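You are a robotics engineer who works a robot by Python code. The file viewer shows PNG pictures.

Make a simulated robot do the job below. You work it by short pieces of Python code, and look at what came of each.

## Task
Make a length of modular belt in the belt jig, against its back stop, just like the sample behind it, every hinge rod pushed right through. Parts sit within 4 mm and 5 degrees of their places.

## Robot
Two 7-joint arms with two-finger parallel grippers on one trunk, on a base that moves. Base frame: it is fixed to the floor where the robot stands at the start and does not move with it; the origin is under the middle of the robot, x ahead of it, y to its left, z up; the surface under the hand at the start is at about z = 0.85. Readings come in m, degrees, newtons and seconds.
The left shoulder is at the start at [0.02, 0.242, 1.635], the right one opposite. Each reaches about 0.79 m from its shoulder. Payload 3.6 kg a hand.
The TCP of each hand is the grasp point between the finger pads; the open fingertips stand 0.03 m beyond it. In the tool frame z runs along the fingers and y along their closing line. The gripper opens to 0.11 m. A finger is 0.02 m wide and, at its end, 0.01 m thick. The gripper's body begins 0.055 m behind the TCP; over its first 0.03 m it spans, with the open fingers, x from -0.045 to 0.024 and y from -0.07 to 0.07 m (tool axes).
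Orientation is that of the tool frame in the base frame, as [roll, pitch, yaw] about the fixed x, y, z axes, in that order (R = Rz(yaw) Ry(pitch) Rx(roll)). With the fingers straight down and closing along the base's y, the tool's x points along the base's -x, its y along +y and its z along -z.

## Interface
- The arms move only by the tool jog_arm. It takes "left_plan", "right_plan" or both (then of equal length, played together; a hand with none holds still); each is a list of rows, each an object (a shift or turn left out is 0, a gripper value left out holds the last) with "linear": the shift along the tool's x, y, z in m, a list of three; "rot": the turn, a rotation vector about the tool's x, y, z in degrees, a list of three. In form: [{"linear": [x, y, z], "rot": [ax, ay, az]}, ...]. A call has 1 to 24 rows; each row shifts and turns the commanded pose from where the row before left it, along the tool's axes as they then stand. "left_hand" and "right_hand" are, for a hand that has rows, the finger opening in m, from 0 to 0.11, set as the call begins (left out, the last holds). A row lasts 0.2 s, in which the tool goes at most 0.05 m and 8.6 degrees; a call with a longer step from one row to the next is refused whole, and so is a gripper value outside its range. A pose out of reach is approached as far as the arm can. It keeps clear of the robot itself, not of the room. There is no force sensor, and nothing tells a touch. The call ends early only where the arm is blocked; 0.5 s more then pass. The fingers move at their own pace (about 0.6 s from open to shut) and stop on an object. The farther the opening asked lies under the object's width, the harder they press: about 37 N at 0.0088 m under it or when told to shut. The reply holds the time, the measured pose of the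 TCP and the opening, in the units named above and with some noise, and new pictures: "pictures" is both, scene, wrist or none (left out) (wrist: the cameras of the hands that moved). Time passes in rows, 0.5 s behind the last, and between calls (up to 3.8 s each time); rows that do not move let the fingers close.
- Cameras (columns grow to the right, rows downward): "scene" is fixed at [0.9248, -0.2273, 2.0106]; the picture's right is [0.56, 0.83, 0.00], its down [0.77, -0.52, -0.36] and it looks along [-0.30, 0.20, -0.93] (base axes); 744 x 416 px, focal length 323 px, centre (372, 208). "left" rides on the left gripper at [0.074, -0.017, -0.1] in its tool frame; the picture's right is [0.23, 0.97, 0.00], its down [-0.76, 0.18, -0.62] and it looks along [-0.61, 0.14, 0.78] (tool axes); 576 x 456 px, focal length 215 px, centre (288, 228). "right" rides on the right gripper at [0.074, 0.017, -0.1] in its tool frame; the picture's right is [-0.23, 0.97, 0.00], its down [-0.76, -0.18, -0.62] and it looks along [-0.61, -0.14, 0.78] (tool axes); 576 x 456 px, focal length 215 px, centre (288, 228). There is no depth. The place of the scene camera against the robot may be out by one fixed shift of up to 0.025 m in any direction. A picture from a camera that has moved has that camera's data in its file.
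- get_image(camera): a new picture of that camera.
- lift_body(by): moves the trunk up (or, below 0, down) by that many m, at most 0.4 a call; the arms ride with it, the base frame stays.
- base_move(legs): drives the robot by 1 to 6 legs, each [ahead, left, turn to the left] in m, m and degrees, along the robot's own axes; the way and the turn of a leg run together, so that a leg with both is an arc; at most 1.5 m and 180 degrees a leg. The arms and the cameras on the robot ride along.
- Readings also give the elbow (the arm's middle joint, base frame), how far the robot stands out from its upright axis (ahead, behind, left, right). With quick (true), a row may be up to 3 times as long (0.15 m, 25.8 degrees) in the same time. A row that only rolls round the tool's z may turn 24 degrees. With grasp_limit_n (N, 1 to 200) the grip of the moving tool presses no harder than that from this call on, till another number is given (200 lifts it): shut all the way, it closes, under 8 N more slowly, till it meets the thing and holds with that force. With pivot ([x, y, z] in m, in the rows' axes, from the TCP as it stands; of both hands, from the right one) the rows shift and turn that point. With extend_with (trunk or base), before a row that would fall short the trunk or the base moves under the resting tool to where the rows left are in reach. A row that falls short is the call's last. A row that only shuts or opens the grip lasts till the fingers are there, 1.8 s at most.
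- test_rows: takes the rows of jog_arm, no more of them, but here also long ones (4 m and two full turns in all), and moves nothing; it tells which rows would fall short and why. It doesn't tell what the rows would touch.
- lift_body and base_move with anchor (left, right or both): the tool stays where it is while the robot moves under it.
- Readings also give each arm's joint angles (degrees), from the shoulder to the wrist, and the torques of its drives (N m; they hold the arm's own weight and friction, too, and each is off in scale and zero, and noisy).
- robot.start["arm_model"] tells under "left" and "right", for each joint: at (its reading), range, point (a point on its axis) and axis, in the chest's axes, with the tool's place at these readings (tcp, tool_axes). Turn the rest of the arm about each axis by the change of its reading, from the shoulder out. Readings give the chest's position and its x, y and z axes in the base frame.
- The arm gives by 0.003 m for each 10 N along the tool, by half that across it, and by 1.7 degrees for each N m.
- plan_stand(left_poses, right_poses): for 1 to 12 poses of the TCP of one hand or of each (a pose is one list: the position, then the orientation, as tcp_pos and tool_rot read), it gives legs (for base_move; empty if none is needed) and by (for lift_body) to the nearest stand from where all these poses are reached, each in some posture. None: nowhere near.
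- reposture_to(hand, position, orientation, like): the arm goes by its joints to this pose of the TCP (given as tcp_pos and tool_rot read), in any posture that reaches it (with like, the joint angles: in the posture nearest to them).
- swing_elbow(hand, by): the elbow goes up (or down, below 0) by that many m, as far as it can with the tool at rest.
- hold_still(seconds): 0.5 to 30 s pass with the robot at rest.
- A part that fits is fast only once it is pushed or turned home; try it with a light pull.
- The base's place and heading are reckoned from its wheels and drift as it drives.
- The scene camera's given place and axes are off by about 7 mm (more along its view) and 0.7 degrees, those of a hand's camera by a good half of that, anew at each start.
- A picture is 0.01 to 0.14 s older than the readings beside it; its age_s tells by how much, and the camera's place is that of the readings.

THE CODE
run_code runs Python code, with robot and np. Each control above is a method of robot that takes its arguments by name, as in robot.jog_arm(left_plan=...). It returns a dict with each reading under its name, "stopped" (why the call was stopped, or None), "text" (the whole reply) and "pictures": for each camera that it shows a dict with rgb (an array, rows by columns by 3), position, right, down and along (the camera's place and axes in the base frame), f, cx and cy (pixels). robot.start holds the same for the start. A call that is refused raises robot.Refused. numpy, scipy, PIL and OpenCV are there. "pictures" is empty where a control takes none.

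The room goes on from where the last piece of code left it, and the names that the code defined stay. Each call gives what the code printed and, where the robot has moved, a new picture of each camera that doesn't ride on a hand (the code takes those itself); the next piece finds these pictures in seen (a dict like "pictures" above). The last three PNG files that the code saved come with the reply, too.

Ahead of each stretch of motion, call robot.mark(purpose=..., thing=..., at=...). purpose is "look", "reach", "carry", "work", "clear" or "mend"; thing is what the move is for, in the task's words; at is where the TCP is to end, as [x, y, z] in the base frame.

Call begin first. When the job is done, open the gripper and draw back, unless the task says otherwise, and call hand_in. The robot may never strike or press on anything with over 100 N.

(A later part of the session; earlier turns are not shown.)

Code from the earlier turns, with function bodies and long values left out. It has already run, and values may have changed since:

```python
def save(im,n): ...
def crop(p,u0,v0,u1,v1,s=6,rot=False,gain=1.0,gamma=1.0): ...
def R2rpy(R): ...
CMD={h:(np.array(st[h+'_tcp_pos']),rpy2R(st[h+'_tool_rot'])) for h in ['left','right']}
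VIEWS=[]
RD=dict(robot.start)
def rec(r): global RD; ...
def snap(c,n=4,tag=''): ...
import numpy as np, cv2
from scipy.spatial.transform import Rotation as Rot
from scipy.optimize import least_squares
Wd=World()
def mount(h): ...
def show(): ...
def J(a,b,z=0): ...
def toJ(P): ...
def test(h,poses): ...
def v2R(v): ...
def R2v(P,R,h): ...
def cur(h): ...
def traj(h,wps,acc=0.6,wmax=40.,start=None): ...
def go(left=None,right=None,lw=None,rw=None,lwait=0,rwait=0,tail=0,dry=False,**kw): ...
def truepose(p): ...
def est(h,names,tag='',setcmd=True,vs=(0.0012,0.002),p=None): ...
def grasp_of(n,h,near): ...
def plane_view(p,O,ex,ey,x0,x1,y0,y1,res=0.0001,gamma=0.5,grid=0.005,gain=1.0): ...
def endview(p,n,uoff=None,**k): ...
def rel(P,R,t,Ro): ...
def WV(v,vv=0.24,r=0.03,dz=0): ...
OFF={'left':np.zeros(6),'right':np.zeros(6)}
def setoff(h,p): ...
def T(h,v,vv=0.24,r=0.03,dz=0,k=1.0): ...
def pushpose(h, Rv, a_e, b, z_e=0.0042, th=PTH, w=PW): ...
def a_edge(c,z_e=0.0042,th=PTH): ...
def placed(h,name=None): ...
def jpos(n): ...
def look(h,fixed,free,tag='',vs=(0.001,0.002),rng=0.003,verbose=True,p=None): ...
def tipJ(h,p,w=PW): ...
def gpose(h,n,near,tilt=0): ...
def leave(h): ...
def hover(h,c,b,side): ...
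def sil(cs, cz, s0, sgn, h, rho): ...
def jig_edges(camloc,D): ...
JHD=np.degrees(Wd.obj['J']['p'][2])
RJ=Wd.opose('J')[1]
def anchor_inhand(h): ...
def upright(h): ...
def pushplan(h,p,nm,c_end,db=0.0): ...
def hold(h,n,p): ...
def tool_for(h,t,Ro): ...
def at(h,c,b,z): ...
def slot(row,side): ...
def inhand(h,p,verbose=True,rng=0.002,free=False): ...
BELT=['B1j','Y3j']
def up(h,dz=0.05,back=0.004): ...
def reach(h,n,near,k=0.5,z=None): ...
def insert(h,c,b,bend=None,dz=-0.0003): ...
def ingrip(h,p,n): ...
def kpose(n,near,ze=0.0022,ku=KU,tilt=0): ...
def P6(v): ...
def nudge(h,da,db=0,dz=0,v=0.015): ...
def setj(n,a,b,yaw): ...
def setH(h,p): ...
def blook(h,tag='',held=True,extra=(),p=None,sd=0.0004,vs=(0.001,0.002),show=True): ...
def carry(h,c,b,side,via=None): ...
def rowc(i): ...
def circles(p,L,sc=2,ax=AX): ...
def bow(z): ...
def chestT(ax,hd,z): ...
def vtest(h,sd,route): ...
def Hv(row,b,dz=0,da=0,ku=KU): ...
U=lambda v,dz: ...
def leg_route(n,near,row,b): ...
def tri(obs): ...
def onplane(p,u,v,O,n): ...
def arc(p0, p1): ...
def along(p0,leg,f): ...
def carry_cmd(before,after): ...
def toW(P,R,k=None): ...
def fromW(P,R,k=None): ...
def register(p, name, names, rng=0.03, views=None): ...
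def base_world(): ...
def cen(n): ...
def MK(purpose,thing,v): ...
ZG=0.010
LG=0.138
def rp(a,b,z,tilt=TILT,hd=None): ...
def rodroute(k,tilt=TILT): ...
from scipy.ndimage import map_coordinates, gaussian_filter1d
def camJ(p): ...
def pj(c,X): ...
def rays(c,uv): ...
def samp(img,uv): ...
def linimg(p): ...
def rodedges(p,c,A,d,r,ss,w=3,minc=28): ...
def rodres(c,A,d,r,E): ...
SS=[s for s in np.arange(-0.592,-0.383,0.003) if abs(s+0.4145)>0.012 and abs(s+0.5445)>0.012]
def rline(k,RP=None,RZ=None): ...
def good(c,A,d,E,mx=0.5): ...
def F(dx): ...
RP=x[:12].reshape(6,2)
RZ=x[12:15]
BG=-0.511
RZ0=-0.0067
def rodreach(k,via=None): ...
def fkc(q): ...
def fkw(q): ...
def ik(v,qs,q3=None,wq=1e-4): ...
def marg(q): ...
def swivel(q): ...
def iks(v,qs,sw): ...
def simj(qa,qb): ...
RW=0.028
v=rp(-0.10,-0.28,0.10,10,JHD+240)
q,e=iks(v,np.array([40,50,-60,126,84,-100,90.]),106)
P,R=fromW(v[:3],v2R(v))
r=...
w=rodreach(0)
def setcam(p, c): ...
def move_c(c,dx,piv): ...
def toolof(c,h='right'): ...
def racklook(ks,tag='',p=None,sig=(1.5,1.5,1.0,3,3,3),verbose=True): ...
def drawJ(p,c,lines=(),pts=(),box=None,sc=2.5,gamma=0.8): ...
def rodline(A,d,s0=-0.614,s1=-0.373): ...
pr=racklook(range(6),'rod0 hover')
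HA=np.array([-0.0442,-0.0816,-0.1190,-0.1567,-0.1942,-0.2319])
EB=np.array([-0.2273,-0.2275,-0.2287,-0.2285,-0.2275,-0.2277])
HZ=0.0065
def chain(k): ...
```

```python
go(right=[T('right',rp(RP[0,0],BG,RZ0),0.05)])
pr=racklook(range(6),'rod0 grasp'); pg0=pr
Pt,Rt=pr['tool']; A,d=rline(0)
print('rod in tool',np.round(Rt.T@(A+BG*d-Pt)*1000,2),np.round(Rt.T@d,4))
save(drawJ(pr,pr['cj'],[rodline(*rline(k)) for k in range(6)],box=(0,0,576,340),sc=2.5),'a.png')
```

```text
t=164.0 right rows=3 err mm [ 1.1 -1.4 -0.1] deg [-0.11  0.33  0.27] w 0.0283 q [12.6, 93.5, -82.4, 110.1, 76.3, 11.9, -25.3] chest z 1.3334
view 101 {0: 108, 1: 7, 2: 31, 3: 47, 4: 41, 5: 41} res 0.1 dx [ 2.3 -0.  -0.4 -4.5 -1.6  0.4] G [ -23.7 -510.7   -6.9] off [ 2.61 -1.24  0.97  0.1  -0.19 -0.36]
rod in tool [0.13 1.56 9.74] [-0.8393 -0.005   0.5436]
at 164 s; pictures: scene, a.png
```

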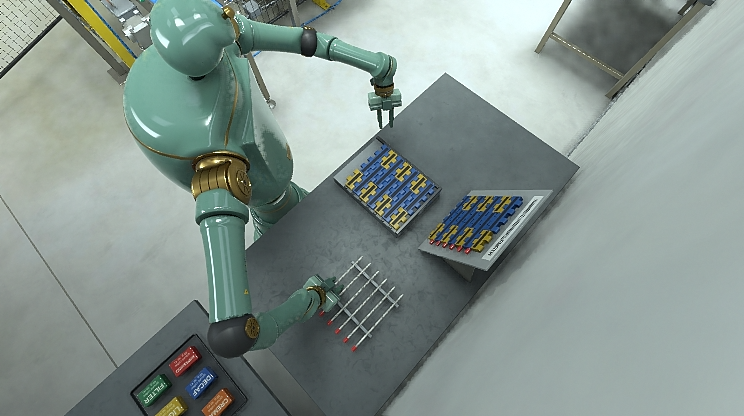

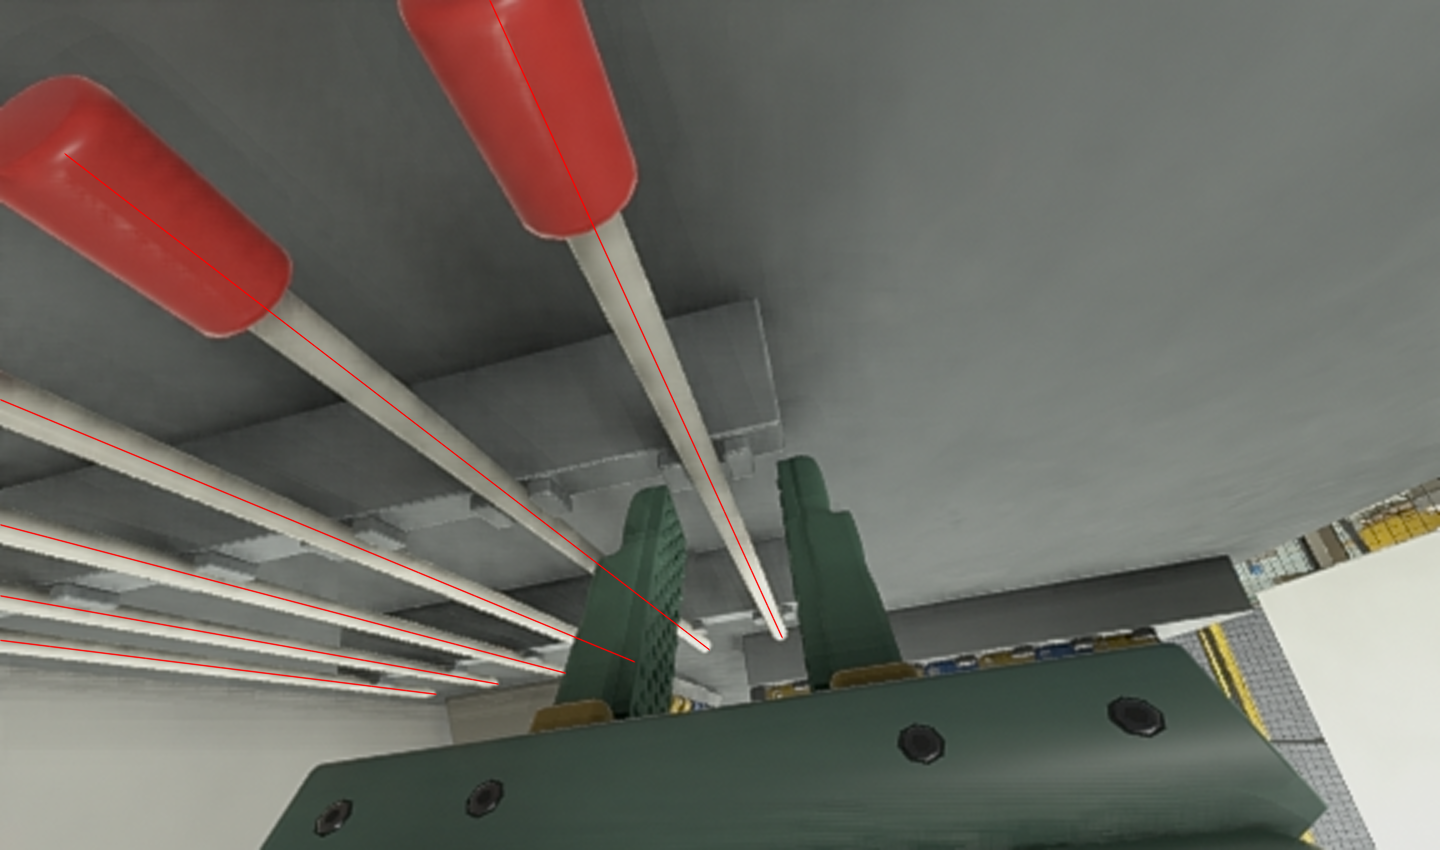

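```python
Cc=np.array(RD['chest position']); Rc=np.array(RD['chest axes']).T
qn=np.array(RD['right_joint angles'])
def selfmotion(qn,sgn,steps=60,ds=6):
    P0,R0_,_=fkw(qn); q=qn.copy(); out=[]; prev=None
    def f(q):
        P,R,_=fkw(q); return np.r_[(P-P0)*100,Rot.from_matrix(R@R0_.T).as_rotvec()*20]
    for i in range(steps):
        Jm=np.array([(f(q+np.eye(7)[j]*0.01)-f(q))/0.01 for j in range(7)]).T
        n=np.linalg.svd(Jm)[2][-1]
        if prev is None: n*=sgn*np.sign(swivel(q+n*0.5)-swivel(q))
        elif n@prev<0: n=-n
        prev=n; q=q+n*ds
        for _ in range(4):
            Jm=np.array([(f(q+np.eye(7)[j]*0.01)-f(q))/0.01 for j in range(7)]).T; q=q-np.linalg.pinv(Jm)@f(q)
        out.append(q.copy())
    return out
print(qn,swivel(qn))
for q in selfmotion(qn,1)[::4]: print(np.round(q),round(swivel(q)),round(marg(q)),np.round(fkw(q)[2][3][2],3))
```

```text
[ 12.6  93.5 -82.4 110.1  76.3  11.9 -25.3] 25.412742970263412
[ 17.  93. -87. 110.  76.  12. -25.] 26 34 0.43
[  34.   94. -103.  110.   74.   10.  -23.] 27 34 0.428
[  51.   94. -119.  110.   71.    9.  -20.] 29 28 0.426
[  68.   95. -134.  110.   66.    7.  -15.] 31 13 0.423
[  80.   96. -145.  110.   54.    5.   -4.] 33 2 0.42
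[  86.   98. -150.  110.   38.    4.   12.] 35 -3 0.417
[  89.   98. -153.  110.   21.    3.   29.] 36 -6 0.415
[  92.   99. -154.  110.    4.    3.   45.] 37 -7 0.414
[  93.  100. -155.  110.  -13.    3.   62.] 38 -8 0.412
[  95.  100. -156.  110.  -30.    3.   79.] 39 -9 0.411
[  97.  101. -158.  110.  -48.    4.   95.] 40 -11 0.408
[ 101.  103. -160.  110.  -65.    6.  110.] 43 -13 0.404
[ 107.  108. -162.  110.  -83.   12.  122.] 49 -15 0.39
[ 116.  118. -161.  110.  -97.   26.  122.] 63 -14 0.359
[ 123.  130. -158.  110. -108.   41.  116.] 78 -11 0.319
at 164 s; pictures: none, as the robot has not moved
```

```python
ROFF=np.array([0.002,-0.001,0.0005,0,0,0]); OFF['right']=ROFF.copy()
def rodcarry(k,bs=-0.380):
    ar=RP[k,0]; ah=HA[k]; c=cur('right'); v=c.copy(); v[:3]+=RJ@np.array([0,0.008,0.031])
    return [WV(v,0.12,0.014),T('right',rp(ah,bs-0.018,0.024),0.22,0.012),T('right',rp(ah,bs,HZ),0.05)]
w=rodcarry(0); t_=go(right=w,rw=0.002,rwait=2,dry=True); print(t_)
print(test('right',[(x_[0][:3],v2R(x_[0])) for x_ in w+chain(0)[4:]]))
```

```text
right (9 rows): every row is in reach
every row is in reach
at 164 s; pictures: scene
```

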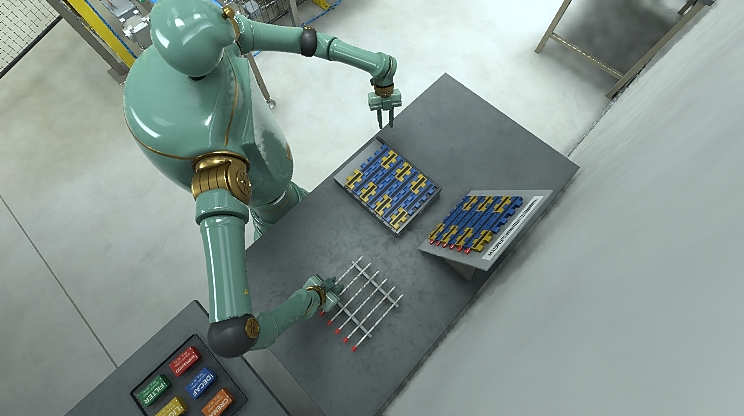

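```python
MK('carry','hinge rod',rp(HA[0],-0.380,HZ))
go(right=w,rw=0.002,rwait=2)
pr=snap('right',6,'rod0 standoff'); c=camJ(pr)
def circ(a,b,z,r): return [(a+r*np.cos(t),b,z+r*np.sin(t)) for t in np.linspace(0,2*np.pi,24)]
bores=[circ(HA[i],EB[i],HZ,0.0035) for i in range(6)]
save(drawJ(pr,c,[],box=(0,0,576,340),sc=2.5),'a.png')
save(drawJ(pr,c,bores,box=(250,200,530,300),sc=5),'b.png')
pl=snap('left',4,'rod0 standoff'); save(drawJ(pl,camJ(pl),[],box=(100,150,400,300),sc=4),'c.png')
```

```text
t=168.0 right rows=9 err mm [ 1.3 -0.3  0.3] deg [-0.08 -0.1  -0.25] w 0.0043 q [79.7, 79.4, -136.2, 116.8, 6.8, -18.5, 70.7] chest z 1.3338
at 168 s; pictures: scene, a.png, b.png, c.png
```

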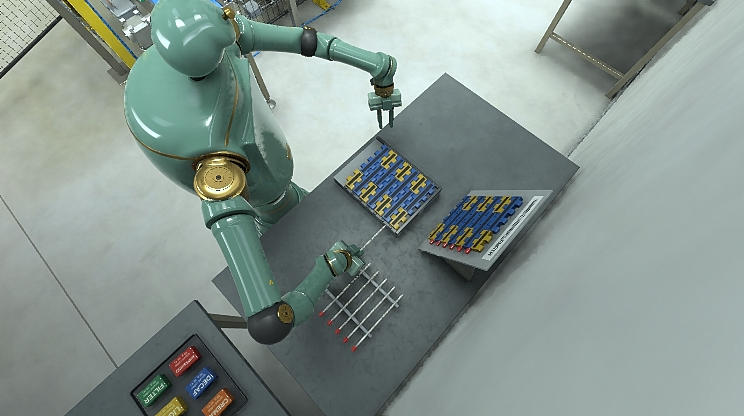

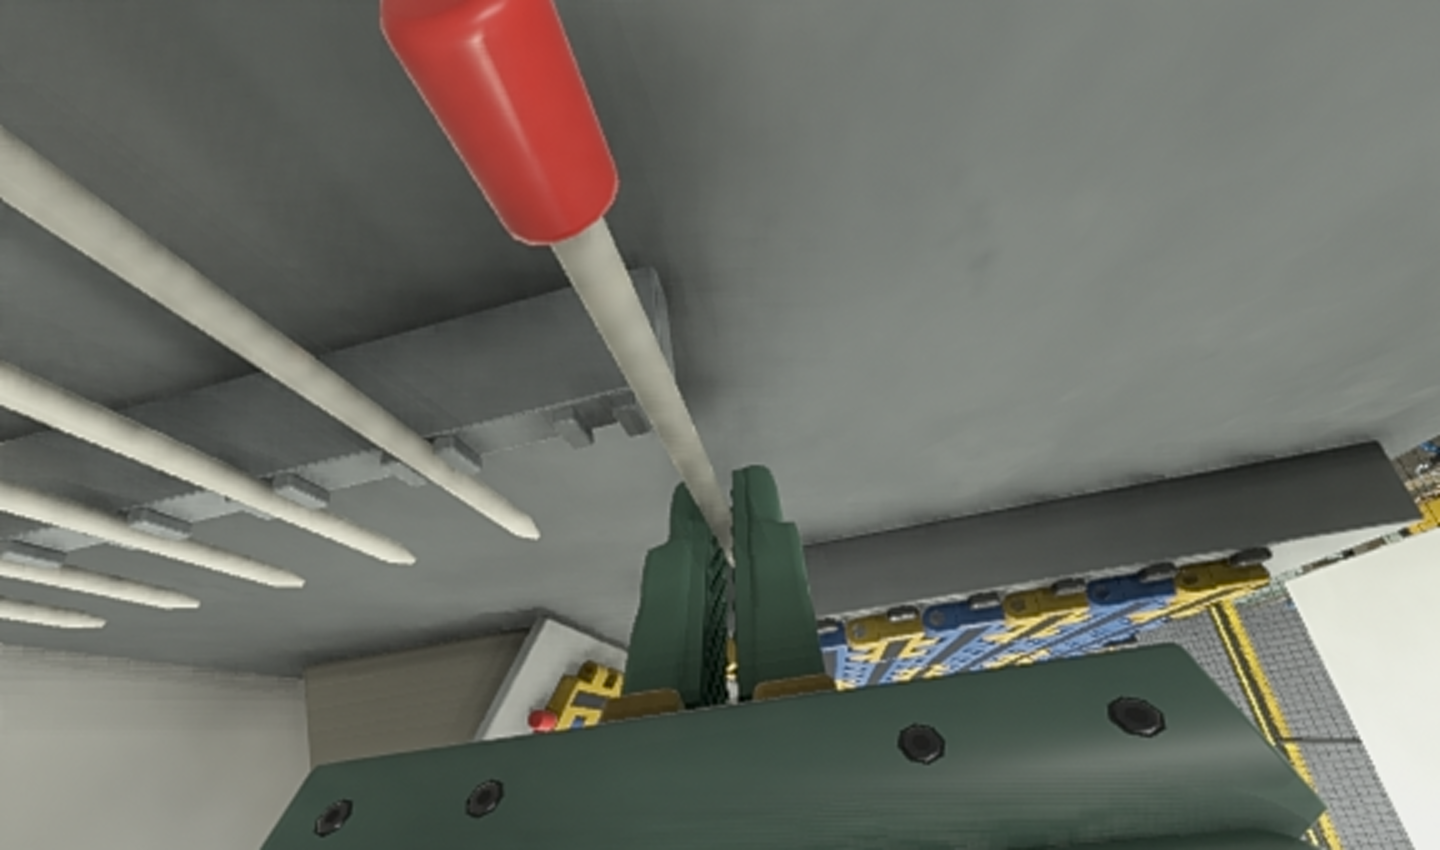

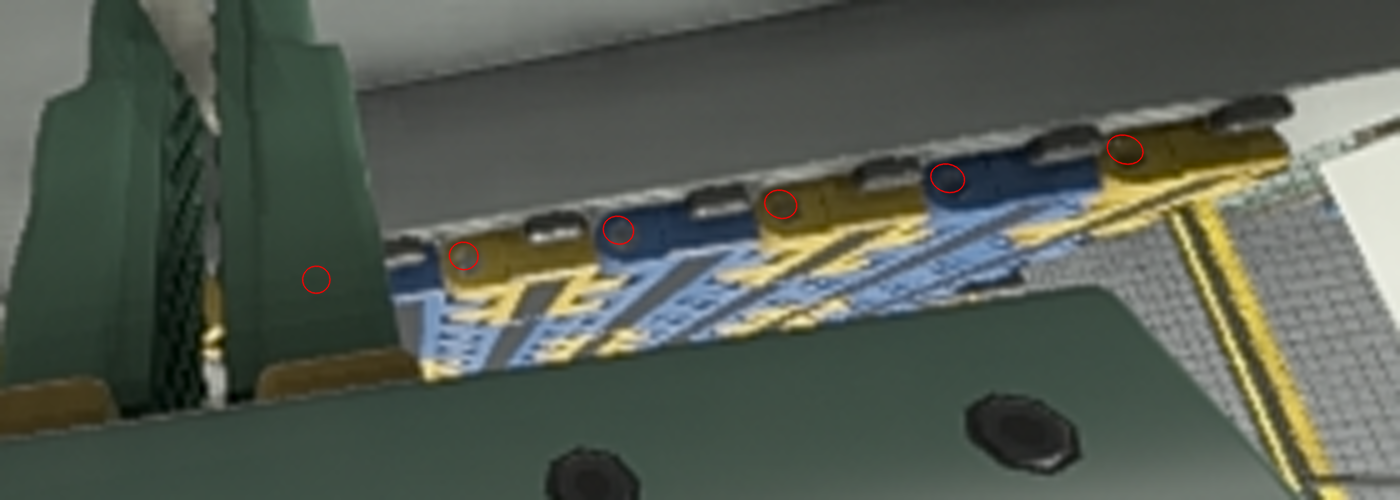

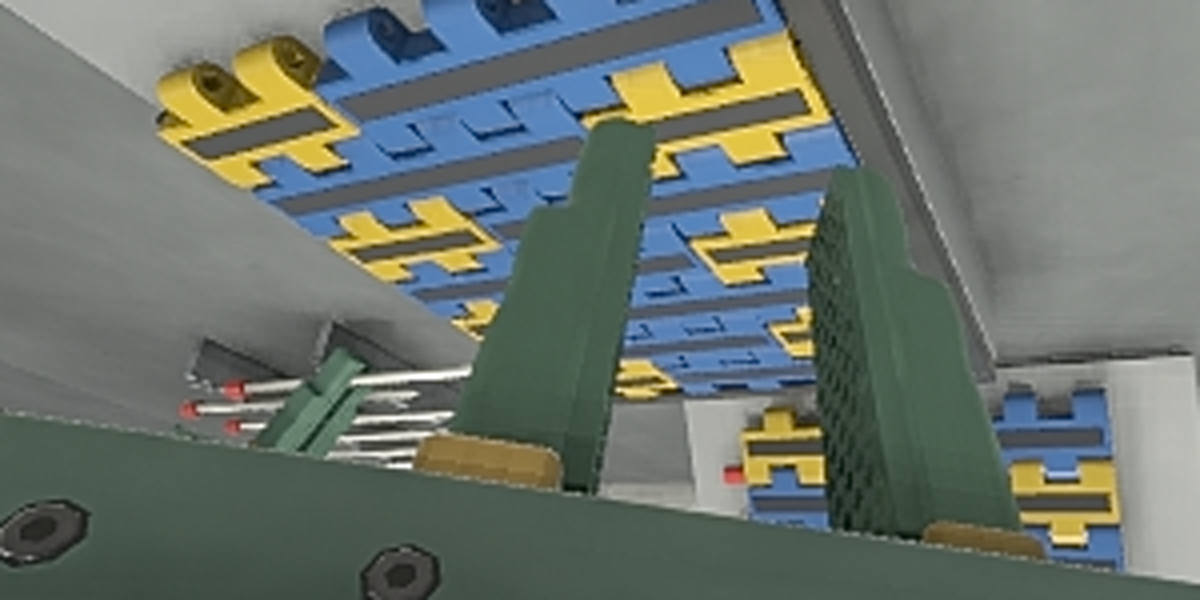

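```python
ROWB=np.array([-0.2266,-0.2273,-0.2275,-0.2287,-0.2285,-0.2275,-0.2277])  # right end of each row
ROWA=np.array([-0.0255,-0.0631,-0.1005,-0.1379,-0.1756,-0.2131,-0.2508])
def findedge(img,c,X,dirn,tan,sign,w=2.5,grn=None,half=1.0):
    u,z=pj(c,X); 
    if z<0.02 or not(6<u[0]<570 and 6<u[1]<450): return None
    tg=pj(c,X+0.001*tan)[0]-u; tg/=np.linalg.norm(tg); nn=np.array([-tg[1],tg[0]]); nn*=np.sign(nn@(pj(c,X+0.001*dirn)[0]-u))
    ks=np.arange(-w-1,w+1.01,0.2); G=u+ks[:,None,None]*nn+np.linspace(-half,half,3)[None,:,None]*tg
    if grn is not None and samp(grn,G).max()>0.5: return None
    pf=samp(img,G).mean(1); g=sign*gaussian_filter1d(pf,2.5,order=1,mode='nearest'); i=int(np.argmax(g))
    if i<3 or i>len(g)-4: return None
    k=ks[i]+0.2*0.5*(g[i-1]-g[i+1])/(g[i-1]-2*g[i]+g[i+1])
    return (X,nn,u+k*nn,g[i]*5)
def handmask(p):
    x=cv2.GaussianBlur(p['rgb'].astype(np.float32),(0,0),0.7); R_,G_,B_=x[...,0],x[...,1],x[...,2]
    m=((G_>R_*1.17+2)&(G_>B_*1.06)).astype(np.uint8); m=cv2.morphologyEx(m,cv2.MORPH_OPEN,np.ones((3,3),np.uint8))
    return cv2.dilate(m,np.ones((3,3),np.uint8)).astype(float)
def edgefeat(p,c,w):
    x=p['rgb'].astype(float); mx=x.max(2); yb=x[...,0]-x[...,2]; hm=handmask(p); F=[]
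    ea,eb,ez=np.eye(3)
    for i in range(7):
        for da in (-0.008,-0.003,0.002,0.007,0.012,0.017):
            e=findedge(mx,c,np.array([ROWA[i]+da,ROWB[i],0.013]),ez,ea,1,w,hm)
            if e and e[3]>18: F.append(('top',i)+e)
        if i>0:
            for dz in (-0.0015,0.0015):
                e=findedge(yb,c,np.array([ROWA[i]+0.0189+0.0067,ROWB[i],HZ+dz]),ea,ez,-1 if i%2==0 else 1,w,hm,0.6)
                if e and e[3]>12: F.append(('tip',i)+e)
    return F
def featres(c,F): return np.array([f[3]@(pj(c,f[2])[0]-f[4]) for f in F])
def edgelook(p,ks=(),sig=(2,2,1.5,3,3,3),verbose=True,c0=None):
    c0=c0 or camJ(p); piv=toolof(c0)[0]; dx=np.zeros(6)
    for w_ in (3.5,2,1.5):
        c=move_c(c0,dx,piv); Fe=edgefeat(p,c,w_)
        EE={k:good(c,*rline(k),rodedges(p,c,*rline(k),RZ[2],SS,w=w_*2)) for k in ks}; EE={k:v for k,v in EE.items() if len(v)>=4}
        def F(dx):
            c=move_c(c0,dx,piv); return np.concatenate([featres(c,Fe)/np.array([0.35 if f[0]=='top' else 0.3 for f in Fe])]+[rodres(c,*rline(k),RZ[2],E)/3.0 for k,E in EE.items()]+[dx/sig])
        sol=least_squares(F,dx,loss='soft_l1'); dx=sol.x
    c=move_c(c0,dx,piv); Pt,Rt=setcam(p,c); p['Fe']=Fe; r_=featres(c,Fe)
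    if verbose:
        print('view',p['id'],'dx',np.round(dx,1),'G',np.round((Pt+Rt[:,2]*ZG)*1000,1),'off',np.round(OFF['right']*[1000,1000,1000,1,1,1],2))
        for kind in ('top','tip'): print('  ',kind,{i:round(float(np.mean([x for x,f in zip(r_,Fe) if f[:2]==(kind,i)])),2) for i in sorted({f[1] for f in Fe if f[0]==kind})})
    return c
c=edgelook(pr,ks=range(1,6))
def faceview(p,c,a0,a1,b=-0.228,res=0.0002,pts=()):
    xs=np.arange(a0,a1,res); zs=np.arange(0.022,-0.012,-res); X,Z=np.meshgrid(xs,zs)
    uv,_=pj(c,np.stack([X,0*X+b,Z],-1)); uv=(uv-0.5).astype(np.float32)
    im=cv2.remap(p['rgb'].astype(np.float32),uv[...,0],uv[...,1],cv2.INTER_CUBIC); im=(255*(np.clip(im,0,255)/255)**0.55).astype(np.uint8); im2=im.copy()
    for i in range(6): cv2.circle(im2,(int((HA[i]-a0)/res*16),int((0.022-HZ)/res*16)),int(0.0035/res*16),(255,0,0),1,cv2.LINE_AA,4); cv2.circle(im2,(int((HA[i]-a0)/res*16),int((0.022-HZ)/res*16)),int(0.0065/res*16),(255,0,0),1,cv2.LINE_AA,4)
    for a_,z_ in pts: cv2.drawMarker(im2,(int((a_-a0)/res),int((0.022-z_)/res)),(0,255,255),cv2.MARKER_CROSS,15,1)
    return np.vstack([im,im2])
save(faceview(pr,c,-0.21,-0.03,res=0.000125),'a.png')
# rod in hand
def camT(h='right'): return mount(h)
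def rodinhand(p,G0,d0,y0=None,verbose=True):
    c=camT(); e1=np.array([0,1.,0]); e2=np.cross(d0,e1); ss=np.arange(-0.078,-0.014,0.002); x=np.zeros(4)
    def line(x):
        d=d0+x[2]*1e-3*e1+x[3]*1e-3*e2; return G0+x[0]*1e-3*e1+x[1]*1e-3*e2,d/np.linalg.norm(d)
    for w_ in (6,3,2):
        E=rodedges(p,c,*line(x),RZ[2],ss,w=w_,minc=22)
        sol=least_squares(lambda x: np.r_[rodres(c,*line(x),RZ[2],E)/0.3,x/[y0 or 5,5,30,30]],x,loss='soft_l1'); x=sol.x
    r_=rodres(c,*line(x),RZ[2],E)
    if verbose: print('  rod fit n',len(E),'x (y mm,n mm,yaw mrad,pitch mrad)',np.round(x,2),'res',np.round(np.std(r_),2),'e2',np.round(e2,2))
    return line(x),E
Pt,Rt=pg0['tool']; A,d=rline(0); G0=Rt.T@(A+BG*d-Pt); d0=Rt.T@d
rodinhand(pg0,G0,d0); Gc=G0*[1,0,1]; dc=d0*[1,0,1]; dc/=np.linalg.norm(dc)
(Gh,dh),E=rodinhand(pr,Gc,dc)
Pt,Rt=pr['tool']
for nm,(G_,d_) in (('assumed',(Gc,dc)),('fitted',(Gh,dh))):
    print(nm,'G',np.round((Pt+Rt@G_)*1000,1),'tip',np.round((Pt+Rt@(G_+LG*d_))*1000,1),'dir',np.round(np.degrees(Rt@d_)[[0,2]],2))
```

```text
view 102 dx [ 1.2 -1.1 -0.8 -0.6 -0.9  1.3] G [ -43.1 -379.4    6.6] off [ 2.95 -0.22  0.6  -0.11  0.02  0.03]
   top {1: 0.19, 2: -0.11, 3: -0.11, 4: -0.16, 5: -0.22, 6: -0.12}
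   tip {2: -0.04, 3: 0.03, 4: 0.06, 5: 0.23, 6: -0.31}
  rod fit n 64 x (y mm,n mm,yaw mrad,pitch mrad) [ -0.45  -1.56  -9.27 -32.8 ] res 0.11 e2 [-0.54  0.   -0.84]
  rod fit n 26 x (y mm,n mm,yaw mrad,pitch mrad) [ 0.16  0.72 -1.42  6.08] res 0.13 e2 [-0.54  0.   -0.84]
assumed G [ -43.1 -379.7    6.8] tip [ -42.8 -241.7    7. ] dir [0.13 0.09]
fitted G [ -43.2 -379.7    7.5] tip [ -42.7 -241.7    8.5] dir [0.21 0.44]
at 168 s; pictures: a.png
```

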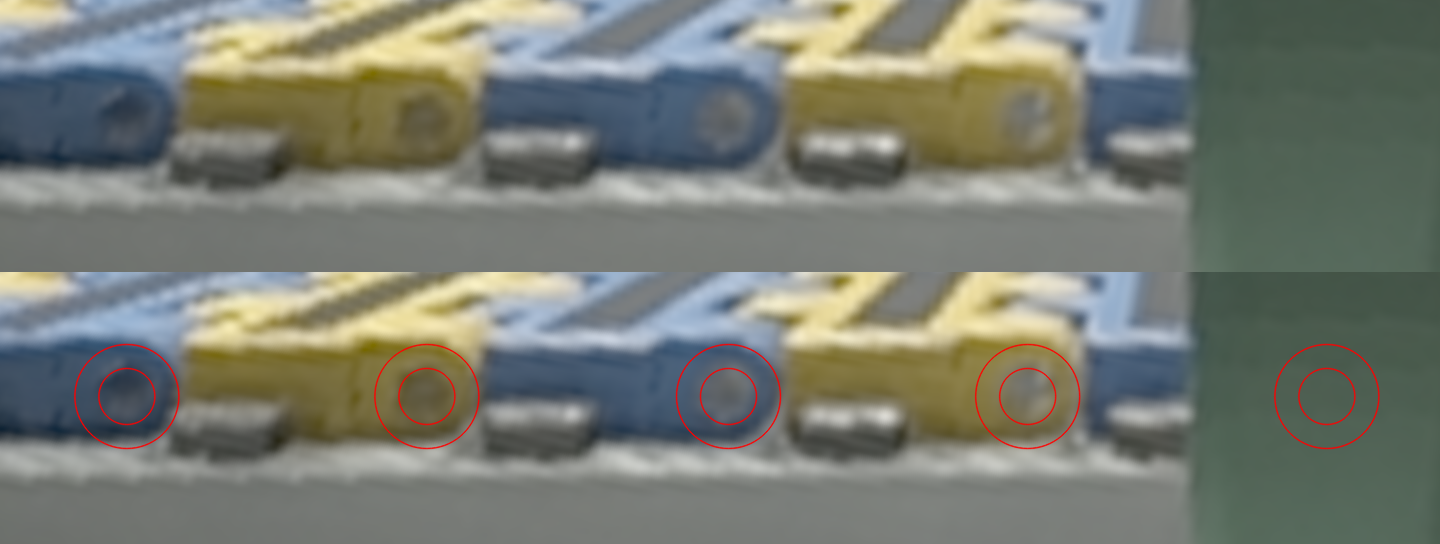

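```python
def headfit(p,c,A,d,s_front,rh,free_r=False,verbose=False):
    # returns shift of the head (lateral e1, normal e2, along) in mm from the line (A,d)
    x=p['rgb'].astype(float); red=(x[...,0]-x[...,1])/(x[...,0]+x[...,1]+20)
    e1=np.cross(d,[0,0,-1.]) if abs(d[2])<0.2 else np.array([0,1.,0]); e2=np.cross(d,e1); y=np.zeros(3)
    def ln(y): return A+y[0]*1e-3*e1+(0 if free_r else y[1]*1e-3)*e2,rh+(y[1]*1e-3 if free_r else 0)
    for w_ in (9,4,3):
        A_,r_=ln(y); E=[]
        for s in s_front+y[2]*1e-3-np.arange(0.003,0.0125,0.001):
            X=A_+s*d; n=np.cross(d,X-c[0]); D_=np.linalg.norm(n); n/=D_; m=np.cross(n,d); m*=np.sign(m@(c[0]-X))
            for side in (-1,1):
                Xe=X+side*r_*np.sqrt(1-(r_/D_)**2)*n+m*r_*r_/D_
                e=findedge(red,c,Xe,side*n,d,-1,w_)
                if e and e[3]>0.05: E.append((s,side,e[2],pj(c,X)[1]))
        # front rim, at its top
        m=c[0]-(A_+s_front*d); m-=d*(m@d); m/=np.linalg.norm(m); Xf=A_+(s_front+y[2]*1e-3)*d+m*r_
        ef=findedge(red,c,Xf,d,np.cross(m,d),-1,w_)
        def F(y):
            A_,r_=ln(y); o=list(rodres(c,A_,d,r_,E))
            if ef: o.append(ef[1]@(pj(c,A_+(s_front+y[2]*1e-3)*d+m*r_)[0]-ef[2]))
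            return np.r_[o,y*0.001]
        sol=least_squares(F,y); y=sol.x
    if verbose: print('  head n',len(E),np.round(y,2),'res',np.round(np.std(sol.fun),2))
    return y
SF=-0.598-BG
for vv in (VIEWS[100],pg0):
    Pt,Rt=vv['tool']; A,d=rline(0); y=headfit(vv,camT(),Rt.T@(A+BG*d-Pt),Rt.T@d,SF,0.0058,True,True)
RH=0.0058+y[1]*1e-3; SFo=y[2]*1e-3
yh=headfit(pr,camT(),Gc,dc,SF+SFo,RH,False,True)
# left camera check
pl=VIEWS[-1] if VIEWS[-1]['cam']=='left' else pl
offl=OFF['left'].copy(); blook('left',held=False,p=pl,vs=(0.003,0.004),show=False); cl=camJ(pl)
Pt,Rt=pr['tool']; A_=Pt+Rt@Gc; d_=Rt@dc
save(drawJ(pl,cl,[[A_+s*d_ for s in np.linspace(-0.103,0.138,12)]],box=(140,225,240,265),sc=12),'a.png')
E=rodedges(pl,cl,A_,d_,RZ[2],np.arange(0.03,0.11,0.004),w=1.5,minc=20)
if E: r_=rodres(cl,A_,d_,RZ[2],E); print('left res px',len(E),np.round(r_[0::2],2),np.round(r_[1::2],2))
```

```text
Traceback (most recent call last):
  File "code127", line 21, in headfit
    sol=least_squares(F,y); y=sol.x
  File "code127", line 18, in F
    A_,r_=ln(y); o=list(rodres(c,A_,d,r_,E))
                        ~~~~~~^^^^^^^^^^^^^
  File "code110", line 35, in rodres
    D=rays(c,uv); m=np.cross(d,D); m/=np.linalg.norm(m,axis=1,keepdims=True)
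  File "code110", line 6, in rays
    t,R,f,cx,cy=c; uv=np.asarray(uv,float); d=np.stack([(uv[...,0]-cx)/f,(uv[...,1]-cy)/f,np.ones(uv.shape[:-1])],-1)@R.T
                                                         ~~^^^^^^^
IndexError: index 0 is out of bounds for axis 0 with size 0
at 168 s; pictures: none, as the robot has not moved
```

```python
Pt,Rt=pg0['tool']; A,d=rline(0); y=headfit(pg0,camT(),Rt.T@(A+BG*d-Pt),Rt.T@d,SF,0.0058,True,True)
RH=0.0058+y[1]*1e-3; SFo=y[2]*1e-3
yh=headfit(pr,camT(),Gc,dc,SF+SFo,RH,False,True)
blook('left',held=False,p=pl,vs=(0.003,0.004),show=False); cl=camJ(pl)
Pt,Rt=pr['tool']; A_=Pt+Rt@Gc; d_=Rt@dc
save(drawJ(pl,cl,[[A_+s*d_ for s in np.linspace(-0.103,0.138,12)]],box=(140,225,240,265),sc=12),'a.png')
E=rodedges(pl,cl,A_,d_,RZ[2],np.arange(0.03,0.11,0.004),w=1.5,minc=20)
if E: r_=rodres(cl,A_,d_,RZ[2],E); print('left res px',len(E),np.round(r_[0::2],2),np.round(r_[1::2],2))
```

```text
head n 18 [ 0.04  0.01 -2.47] res 0.64
  head n 19 [-0.21 -1.56  1.24] res 0.06
view 103 n 143 res 0.23 vn [ 4.9  0.1 -1.2] [-0.26  0.01 -0.25] off [ 8.6  -5.76 -5.39 -0.37 -0.04  0.64]
left res px 36 [-0.07 -0.09 -0.11 -0.1  -0.02  0.11  0.18  0.16  0.12  0.04 -0.04 -0.13
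 -0.19 -0.22 -0.14  0.05  0.16  0.21] [-0.37 -0.36 -0.31 -0.24 -0.23 -0.23 -0.25 -0.31 -0.38 -0.46 -0.54 -0.63
 -0.69 -0.74 -0.75 -0.72 -0.67 -0.38]
at 168 s; pictures: a.png
```

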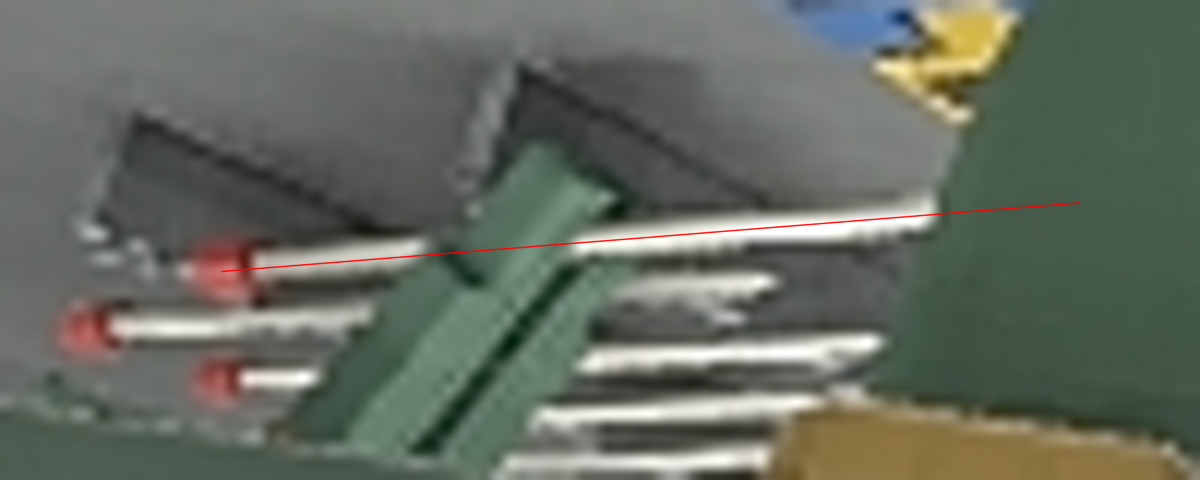

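```python
def centreline(p,c,A,d,ss,hw=3.5):
    lum=p['rgb'].astype(float).mean(2); out=[]
    for s in ss:
        X=A+s*d; u,z=pj(c,X); tg=pj(c,X+0.001*d)[0]-u; tg/=np.linalg.norm(tg); n=np.cross(d,X-c[0]); n/=np.linalg.norm(n); n*=np.sign(n[2]) if abs(n[2])>0.5 else np.sign(n[0])
        nn=np.array([-tg[1],tg[0]]); sc=nn@(pj(c,X+0.001*n)[0]-u); nn*=np.sign(sc)
        ks=np.arange(-hw,hw+0.01,0.25); pf=samp(lum,u+ks[:,None,None]*nn+np.arange(-1.5,1.6,1)[None,:,None]*tg).mean(1)
        wv=np.clip(pf-(pf.max()+np.median(np.r_[pf[:4],pf[-4:]]))/2,0,None); out.append((wv@ks)/wv.sum()/abs(sc))
    return np.array(out),n
ss=np.r_[np.arange(-0.075,-0.034,0.01),np.arange(0.025,0.106,0.01)]
o,n=centreline(pl,cl,A_,d_,ss); print(np.round(o,1),np.round(n,2),np.round(np.polyfit(ss*1000,o,1)*[1000,1],2))
for kk in (1,2):
    A,d=rline(kk); ss2=np.r_[np.arange(-0.59,-0.555,0.01),np.arange(-0.44,-0.385,0.01)]; print(kk,np.round(centreline(pl,cl,A,d,ss2,2.5)[0],1))
# scene camera
ps=snap('scene',6,'rod0'); print(Wd.stand.get(3), ps['position'], VIEWS[0]['position'])
ps['stand']=VIEWS[0]['stand']; cs=camJ(ps)
ss=np.arange(0.03,0.125,0.01); o,n=centreline(ps,cs,A_,d_,ss,2); print('scene',np.round(o,1),np.round(n,2))
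for kk in (2,3,4):
    A,d=rline(kk); print(kk,np.round(centreline(ps,cs,A,d,np.r_[np.arange(-0.50,-0.43,0.01),-0.395,-0.385],2)[0],1))
def headdraw(p,A,d,sf,rh):
    e1=np.array([0,1.,0]); e2=np.cross(d,e1)
    L=[[A+s*d+rh*(np.cos(t)*e1+np.sin(t)*e2) for t in np.linspace(0,2*np.pi,30)] for s in (sf,sf-0.016)]
    return drawJ(p,camT(),L+[[A+s*d for s in (-0.103,0.0)]],box=(130,0,290,130),sc=4)
Pt0,Rt0=pg0['tool']; A,d=rline(0)
save(np.hstack([headdraw(pg0,Rt0.T@(A+BG*d-Pt0),Rt0.T@d,SF+SFo,RH),headdraw(pr,Gc,dc,SF+SFo,RH)]),'a.png')
```

```text
[-0.3 -0.5 -0.6 -1.  -1.9  0.6  0.6  0.4  0.3  0.6  0.9  0.7  0.5 -0.6] [ 0.44 -0.    0.9 ] [ 8.04 -0.2 ]
1 [1.1 1.7 2.  1.6 4.3 0.7 0.2 0.1 0.3 0.5]
2 [1.  1.1 0.7 8.  0.9 1.1 1.4 1.7 1.7 0.8]
[ 0.02185545 -0.01565527 -0.04542662] [ 0.9249 -0.2273  2.0106] [ 0.9248 -0.2273  2.0106]
scene [-0.  -0.9 -0.5 -0.5  0.1 -0.7 -0.4 -0.5 -0.4 -0.3] [ 0.98 -0.   -0.19]
2 [-0.1  0.2 -0.3  0.  -0.5 -0.4 -0.2  0.1 -0.7 -0.5]
3 [ 0.2  0.  -0.2  0.2  0.3  0.3  0.   0.2 -0.4 -0.1]
4 [ 0.1 -0.2 -0.2  0.1  0.1  0.2  0.1 -0.2 -0.4 -0.6]
at 168 s; pictures: a.png
```

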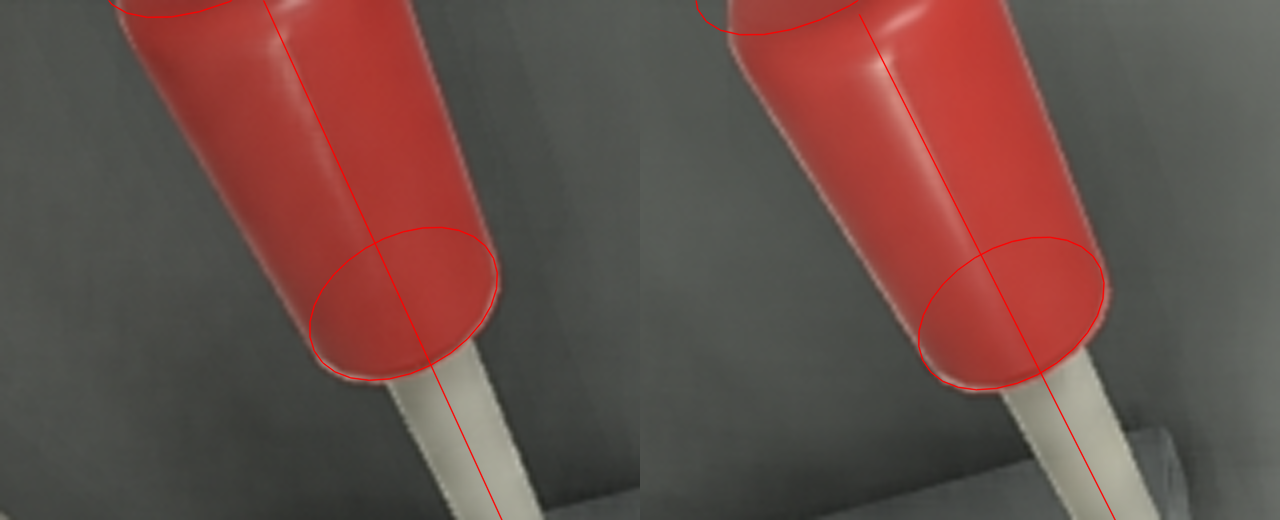

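```python
def headfit(p,c,A,d,s_front,rh,free_r=False,verbose=False):
    x=p['rgb'].astype(float); red=(x[...,0]-x[...,1])/(x[...,0]+x[...,1]+20); lum=x[...,0]
    e1=np.cross(d,[0,0,-1.]) if abs(d[2])<0.2 else np.array([0,1.,0]); e2=np.cross(d,e1); y=np.zeros(3)
    def ln(y): return A+y[0]*1e-3*e1+(0 if free_r else y[1]*1e-3)*e2,rh+(y[1]*1e-3 if free_r else 0)
    for img,w_ in ((red,9),(red,4),(lum,2.5),(lum,2.5)):
        A_,r_=ln(y); E=[]
        for s in s_front+y[2]*1e-3-np.arange(0.002,0.0105,0.0007):
            X=A_+s*d; n=np.cross(d,X-c[0]); D_=np.linalg.norm(n); n/=D_; m=np.cross(n,d); m*=np.sign(m@(c[0]-X))
            for side in (-1,1):
                Xe=X+side*r_*np.sqrt(1-(r_/D_)**2)*n+m*r_*r_/D_
                e=findedge(img,c,Xe,side*n,d,-1,w_)
                if e and e[3]>0.05 and e[2][1]>12: E.append((s,side,e[2],pj(c,X)[1]))
        if len(E)<4: return None
        m=c[0]-(A_+s_front*d); m-=d*(m@d); m/=np.linalg.norm(m); Xf=A_+(s_front+y[2]*1e-3)*d+m*r_
        ef=findedge(red,c,Xf,d,np.cross(m,d),-1,max(w_,4))
        def F(y):
            A_,r_=ln(y); o=list(rodres(c,A_,d,r_,E))
            if ef: o.append(ef[1]@(pj(c,A_+(s_front+y[2]*1e-3)*d+m*r_)[0]-ef[2]))
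            return np.r_[o,y*0.001]
        sol=least_squares(F,y,loss='soft_l1',f_scale=0.2); y=sol.x
    if verbose: print('  head n',len(E),np.round(y,2),'res',np.round(np.std(sol.fun),2))
    return y
SF=-0.0893
y=headfit(pg0,camT(),Rt0.T@(A+BG*d-Pt0),Rt0.T@d,SF,0.0058,True,True); RH=0.0058+y[1]*1e-3; SF+=y[2]*1e-3
yh=headfit(pr,camT(),Gc,dc,SF,RH,False,True)
for vid,k in ((78,5),(78,4),(77,5),(71,2),(72,3)):
    v_=VIEWS[vid]; A1,d1=rline(k); print(vid,k,end=' '); headfit(v_,camJ(v_),A1,d1,-0.599,0.0058,True,True)
```

```text
head n 25 [ 0.03  0.17 -0.27] res 0.05
  head n 25 [ 0.07 -0.54  0.5 ] res 0.07
78 5   head n 26 [-0.5   0.29 -0.42] res 0.1
78 4   head n 26 [-0.45  0.2  -0.25] res 0.07
77 5   head n 26 [-0.29  0.34 -0.2 ] res 0.09
71 2   head n 26 [-0.45  0.26  0.36] res 0.06
72 3   head n 26 [-0.75 -0.32  0.95] res 0.06
at 168 s; pictures: none, as the robot has not moved
```

```python
def rel_w(steps):
    c=cur('right'); out=[]
    for da,db,dz,vv,r in steps:
        v=c.copy(); v[:3]+=RJ@np.array([da,db,dz]); out.append(WV(v,vv,r))
    return out
MK('work','hinge rod',rp(HA[0],-0.258,HZ))
go(right=rel_w([(-0.0012,0.007,-0.0003,0.04,0.002),(-0.0012,0.040,-0.0003,0.04,0)]))
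pr=snap('right',6,'rod0 in25'); c=edgelook(pr,ks=range(1,6))
headfit(pr,camT(),Gc,dc,SF,RH,False,True)
Pt,Rt=pr['tool']; print('G',np.round((Pt+Rt@Gc)*1000,1),'tip',np.round((Pt+Rt@(Gc+LG*dc))*1000,1))
save(faceview(pr,c,-0.21,-0.03,res=0.000125),'a.png')
```

```text
t=169.5 right rows=6 err mm [-1.3  1.5  0. ] deg [-0.08 -0.1  -0.15] w 0.0047 q [72.3, 73.8, -125.1, 114.6, 18.2, -22.4, 64.7] chest z 1.3364
view 105 dx [ 0.8 -0.4  0.5  0.2  0.4  0.7] G [ -45.5 -338.     6.7] off [ 1.4   0.92  0.98 -0.14 -0.08 -0.02]
   top {1: 0.16, 2: -0.06, 3: -0.14, 4: -0.19, 5: -0.18, 6: -0.2}
   tip {2: -0.03, 3: -0.06, 4: 0.11, 5: 0.61, 6: -0.59}
  head n 25 [-0.1  -0.64  0.53] res 0.04
G [ -45.5 -338.3    6.8] tip [ -45.2 -200.3    6.8]
at 170 s; pictures: scene, a.png
```

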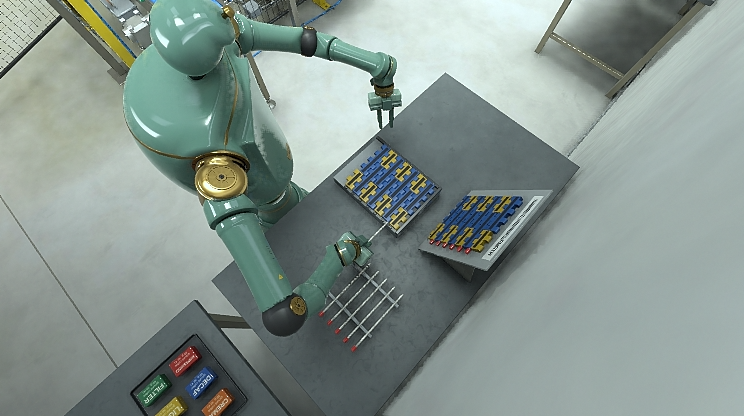

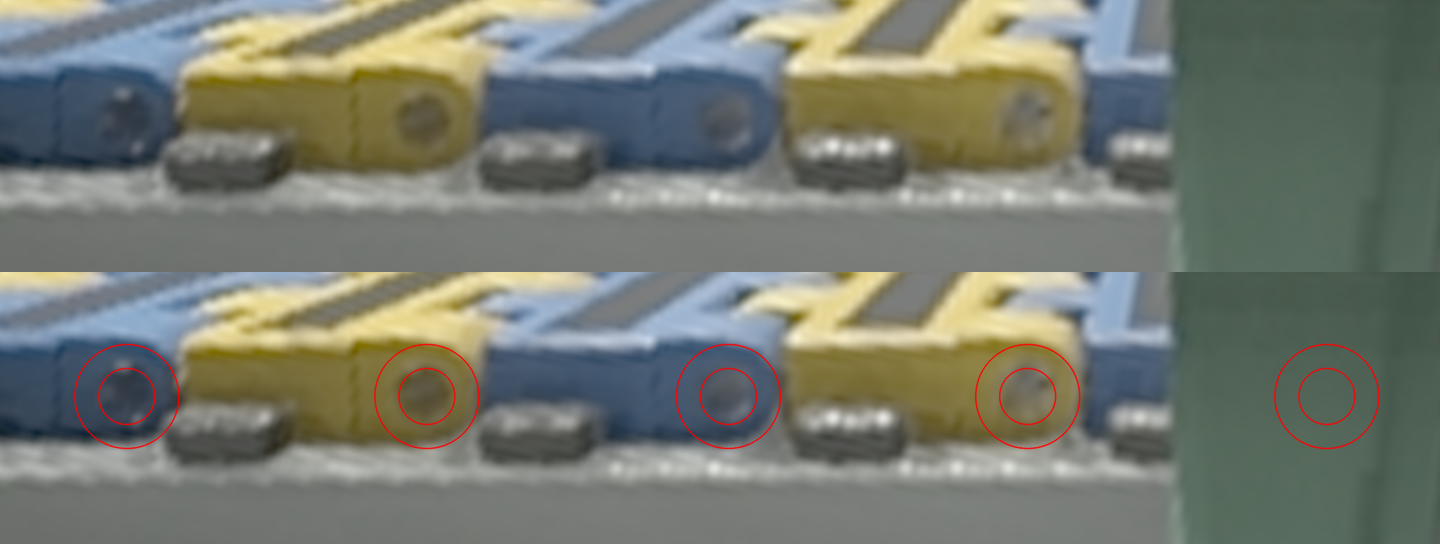

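```python
go(right=rel_w([(0.0011,0.015,0,0.05,0.003),(0.0012,0.079,0,0.06,0)]))
pr=snap('right',6,'rod0 in'); c=edgelook(pr,ks=())
headfit(pr,camT(),Gc,dc,SF,RH,False,True)
Pt,Rt=pr['tool']; print('G',np.round((Pt+Rt@Gc)*1000,1),'tip',np.round((Pt+Rt@(Gc+LG*dc))*1000,1))
save(drawJ(pr,c,bores,box=(0,0,576,340),sc=2.5),'a.png')
```

```text
t=171.3 right rows=7 err mm [-0.8 -0.6 -0.5] deg [-0.19 -0.04  0.01] w 0.0047 q [76.2, 61.2, -124.5, 107.5, 29.1, -25.5, 64.9] chest z 1.3364
view 106 dx [ 0.4 -0.1  0.4  0.1  1.  -2.7] G [ -45.  -260.8    6. ] off [ 1.16 -0.93  0.32 -0.31 -0.16  0.  ]
   top {1: 0.02, 2: -0.17, 3: -0.26, 4: -0.25, 5: -0.5}
   tip {2: 0.27, 3: -0.33, 4: -0.11, 5: 0.14}
  head n 25 [-0.15 -1.92  0.59] res 0.09
G [ -45.  -261.     6.2] tip [ -44.2 -123.     5.9]
at 171 s; pictures: scene, a.png
```

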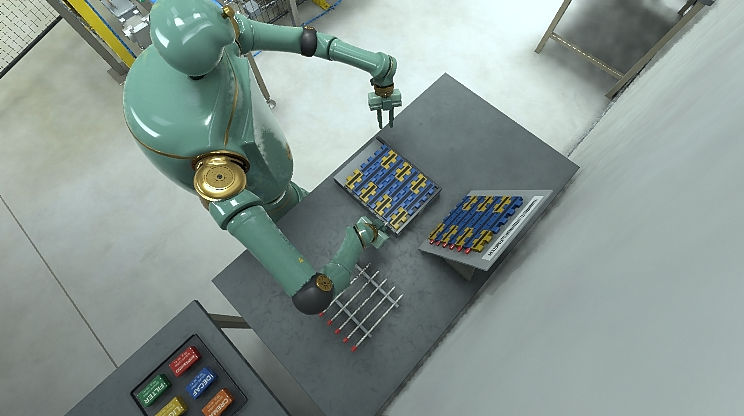

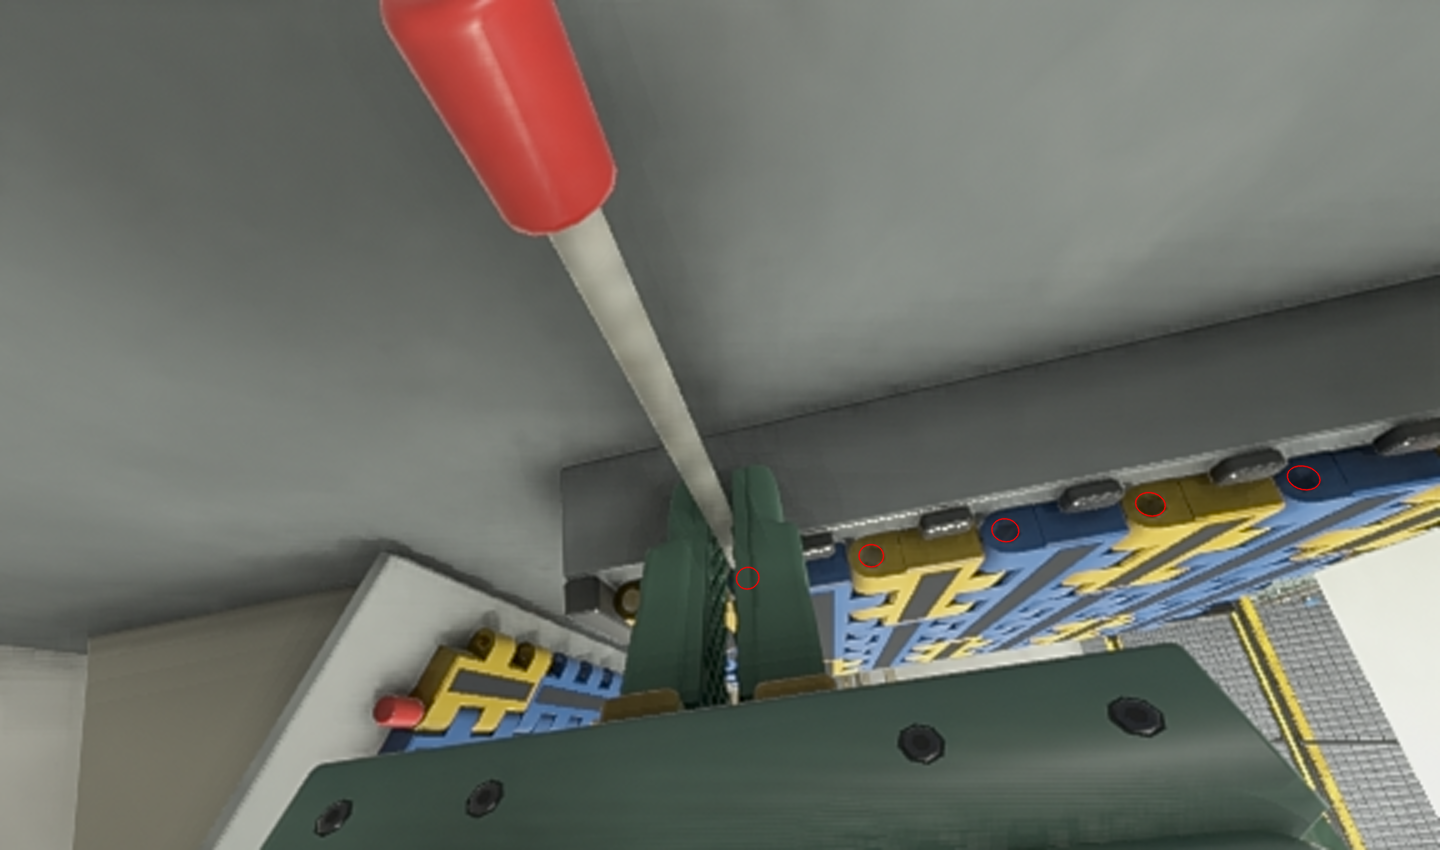

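```python
go(right=[T('right',rp(HA[0],-0.388,0.0095),0.2)],rw=RW,rwait=1)
pr=snap('right',6,'rod0 behind'); c=edgelook(pr,ks=range(1,6))
y=headfit(pr,c,np.array([HA[0],0,0.004]),np.array([0,1.,0]),-0.3505,RH,False,True)
save(drawJ(pr,c,bores+[circ(HA[0],-0.3665,0.004,0.006)],box=(200,150,440,300),sc=6),'a.png')
```

```text
t=173.6 right rows=6 err mm [-3.   0.  -1.1] deg [0.   0.17 0.21] w 0.0288 q [67.0, 82.6, -122.6, 117.3, 12.8, -17.3, 60.7] chest z 1.3364
view 107 dx [ 0.8 -0.1  0.5 -1.1  0.4  1.5] G [ -45.7 -387.3   10.6] off [-0.34 -0.63  1.44 -0.09  0.09 -0.26]
   top {0: -0.01, 1: -0.54, 2: 0.34, 3: 0.05, 4: -0.02, 5: -0.11, 6: -0.13}
   tip {1: -0.05, 3: -0.03, 4: -0.04, 5: 0.3, 6: -0.92}
  head n 26 [  2.05   4.44 -13.28] res 0.2
at 174 s; pictures: scene, a.png
```

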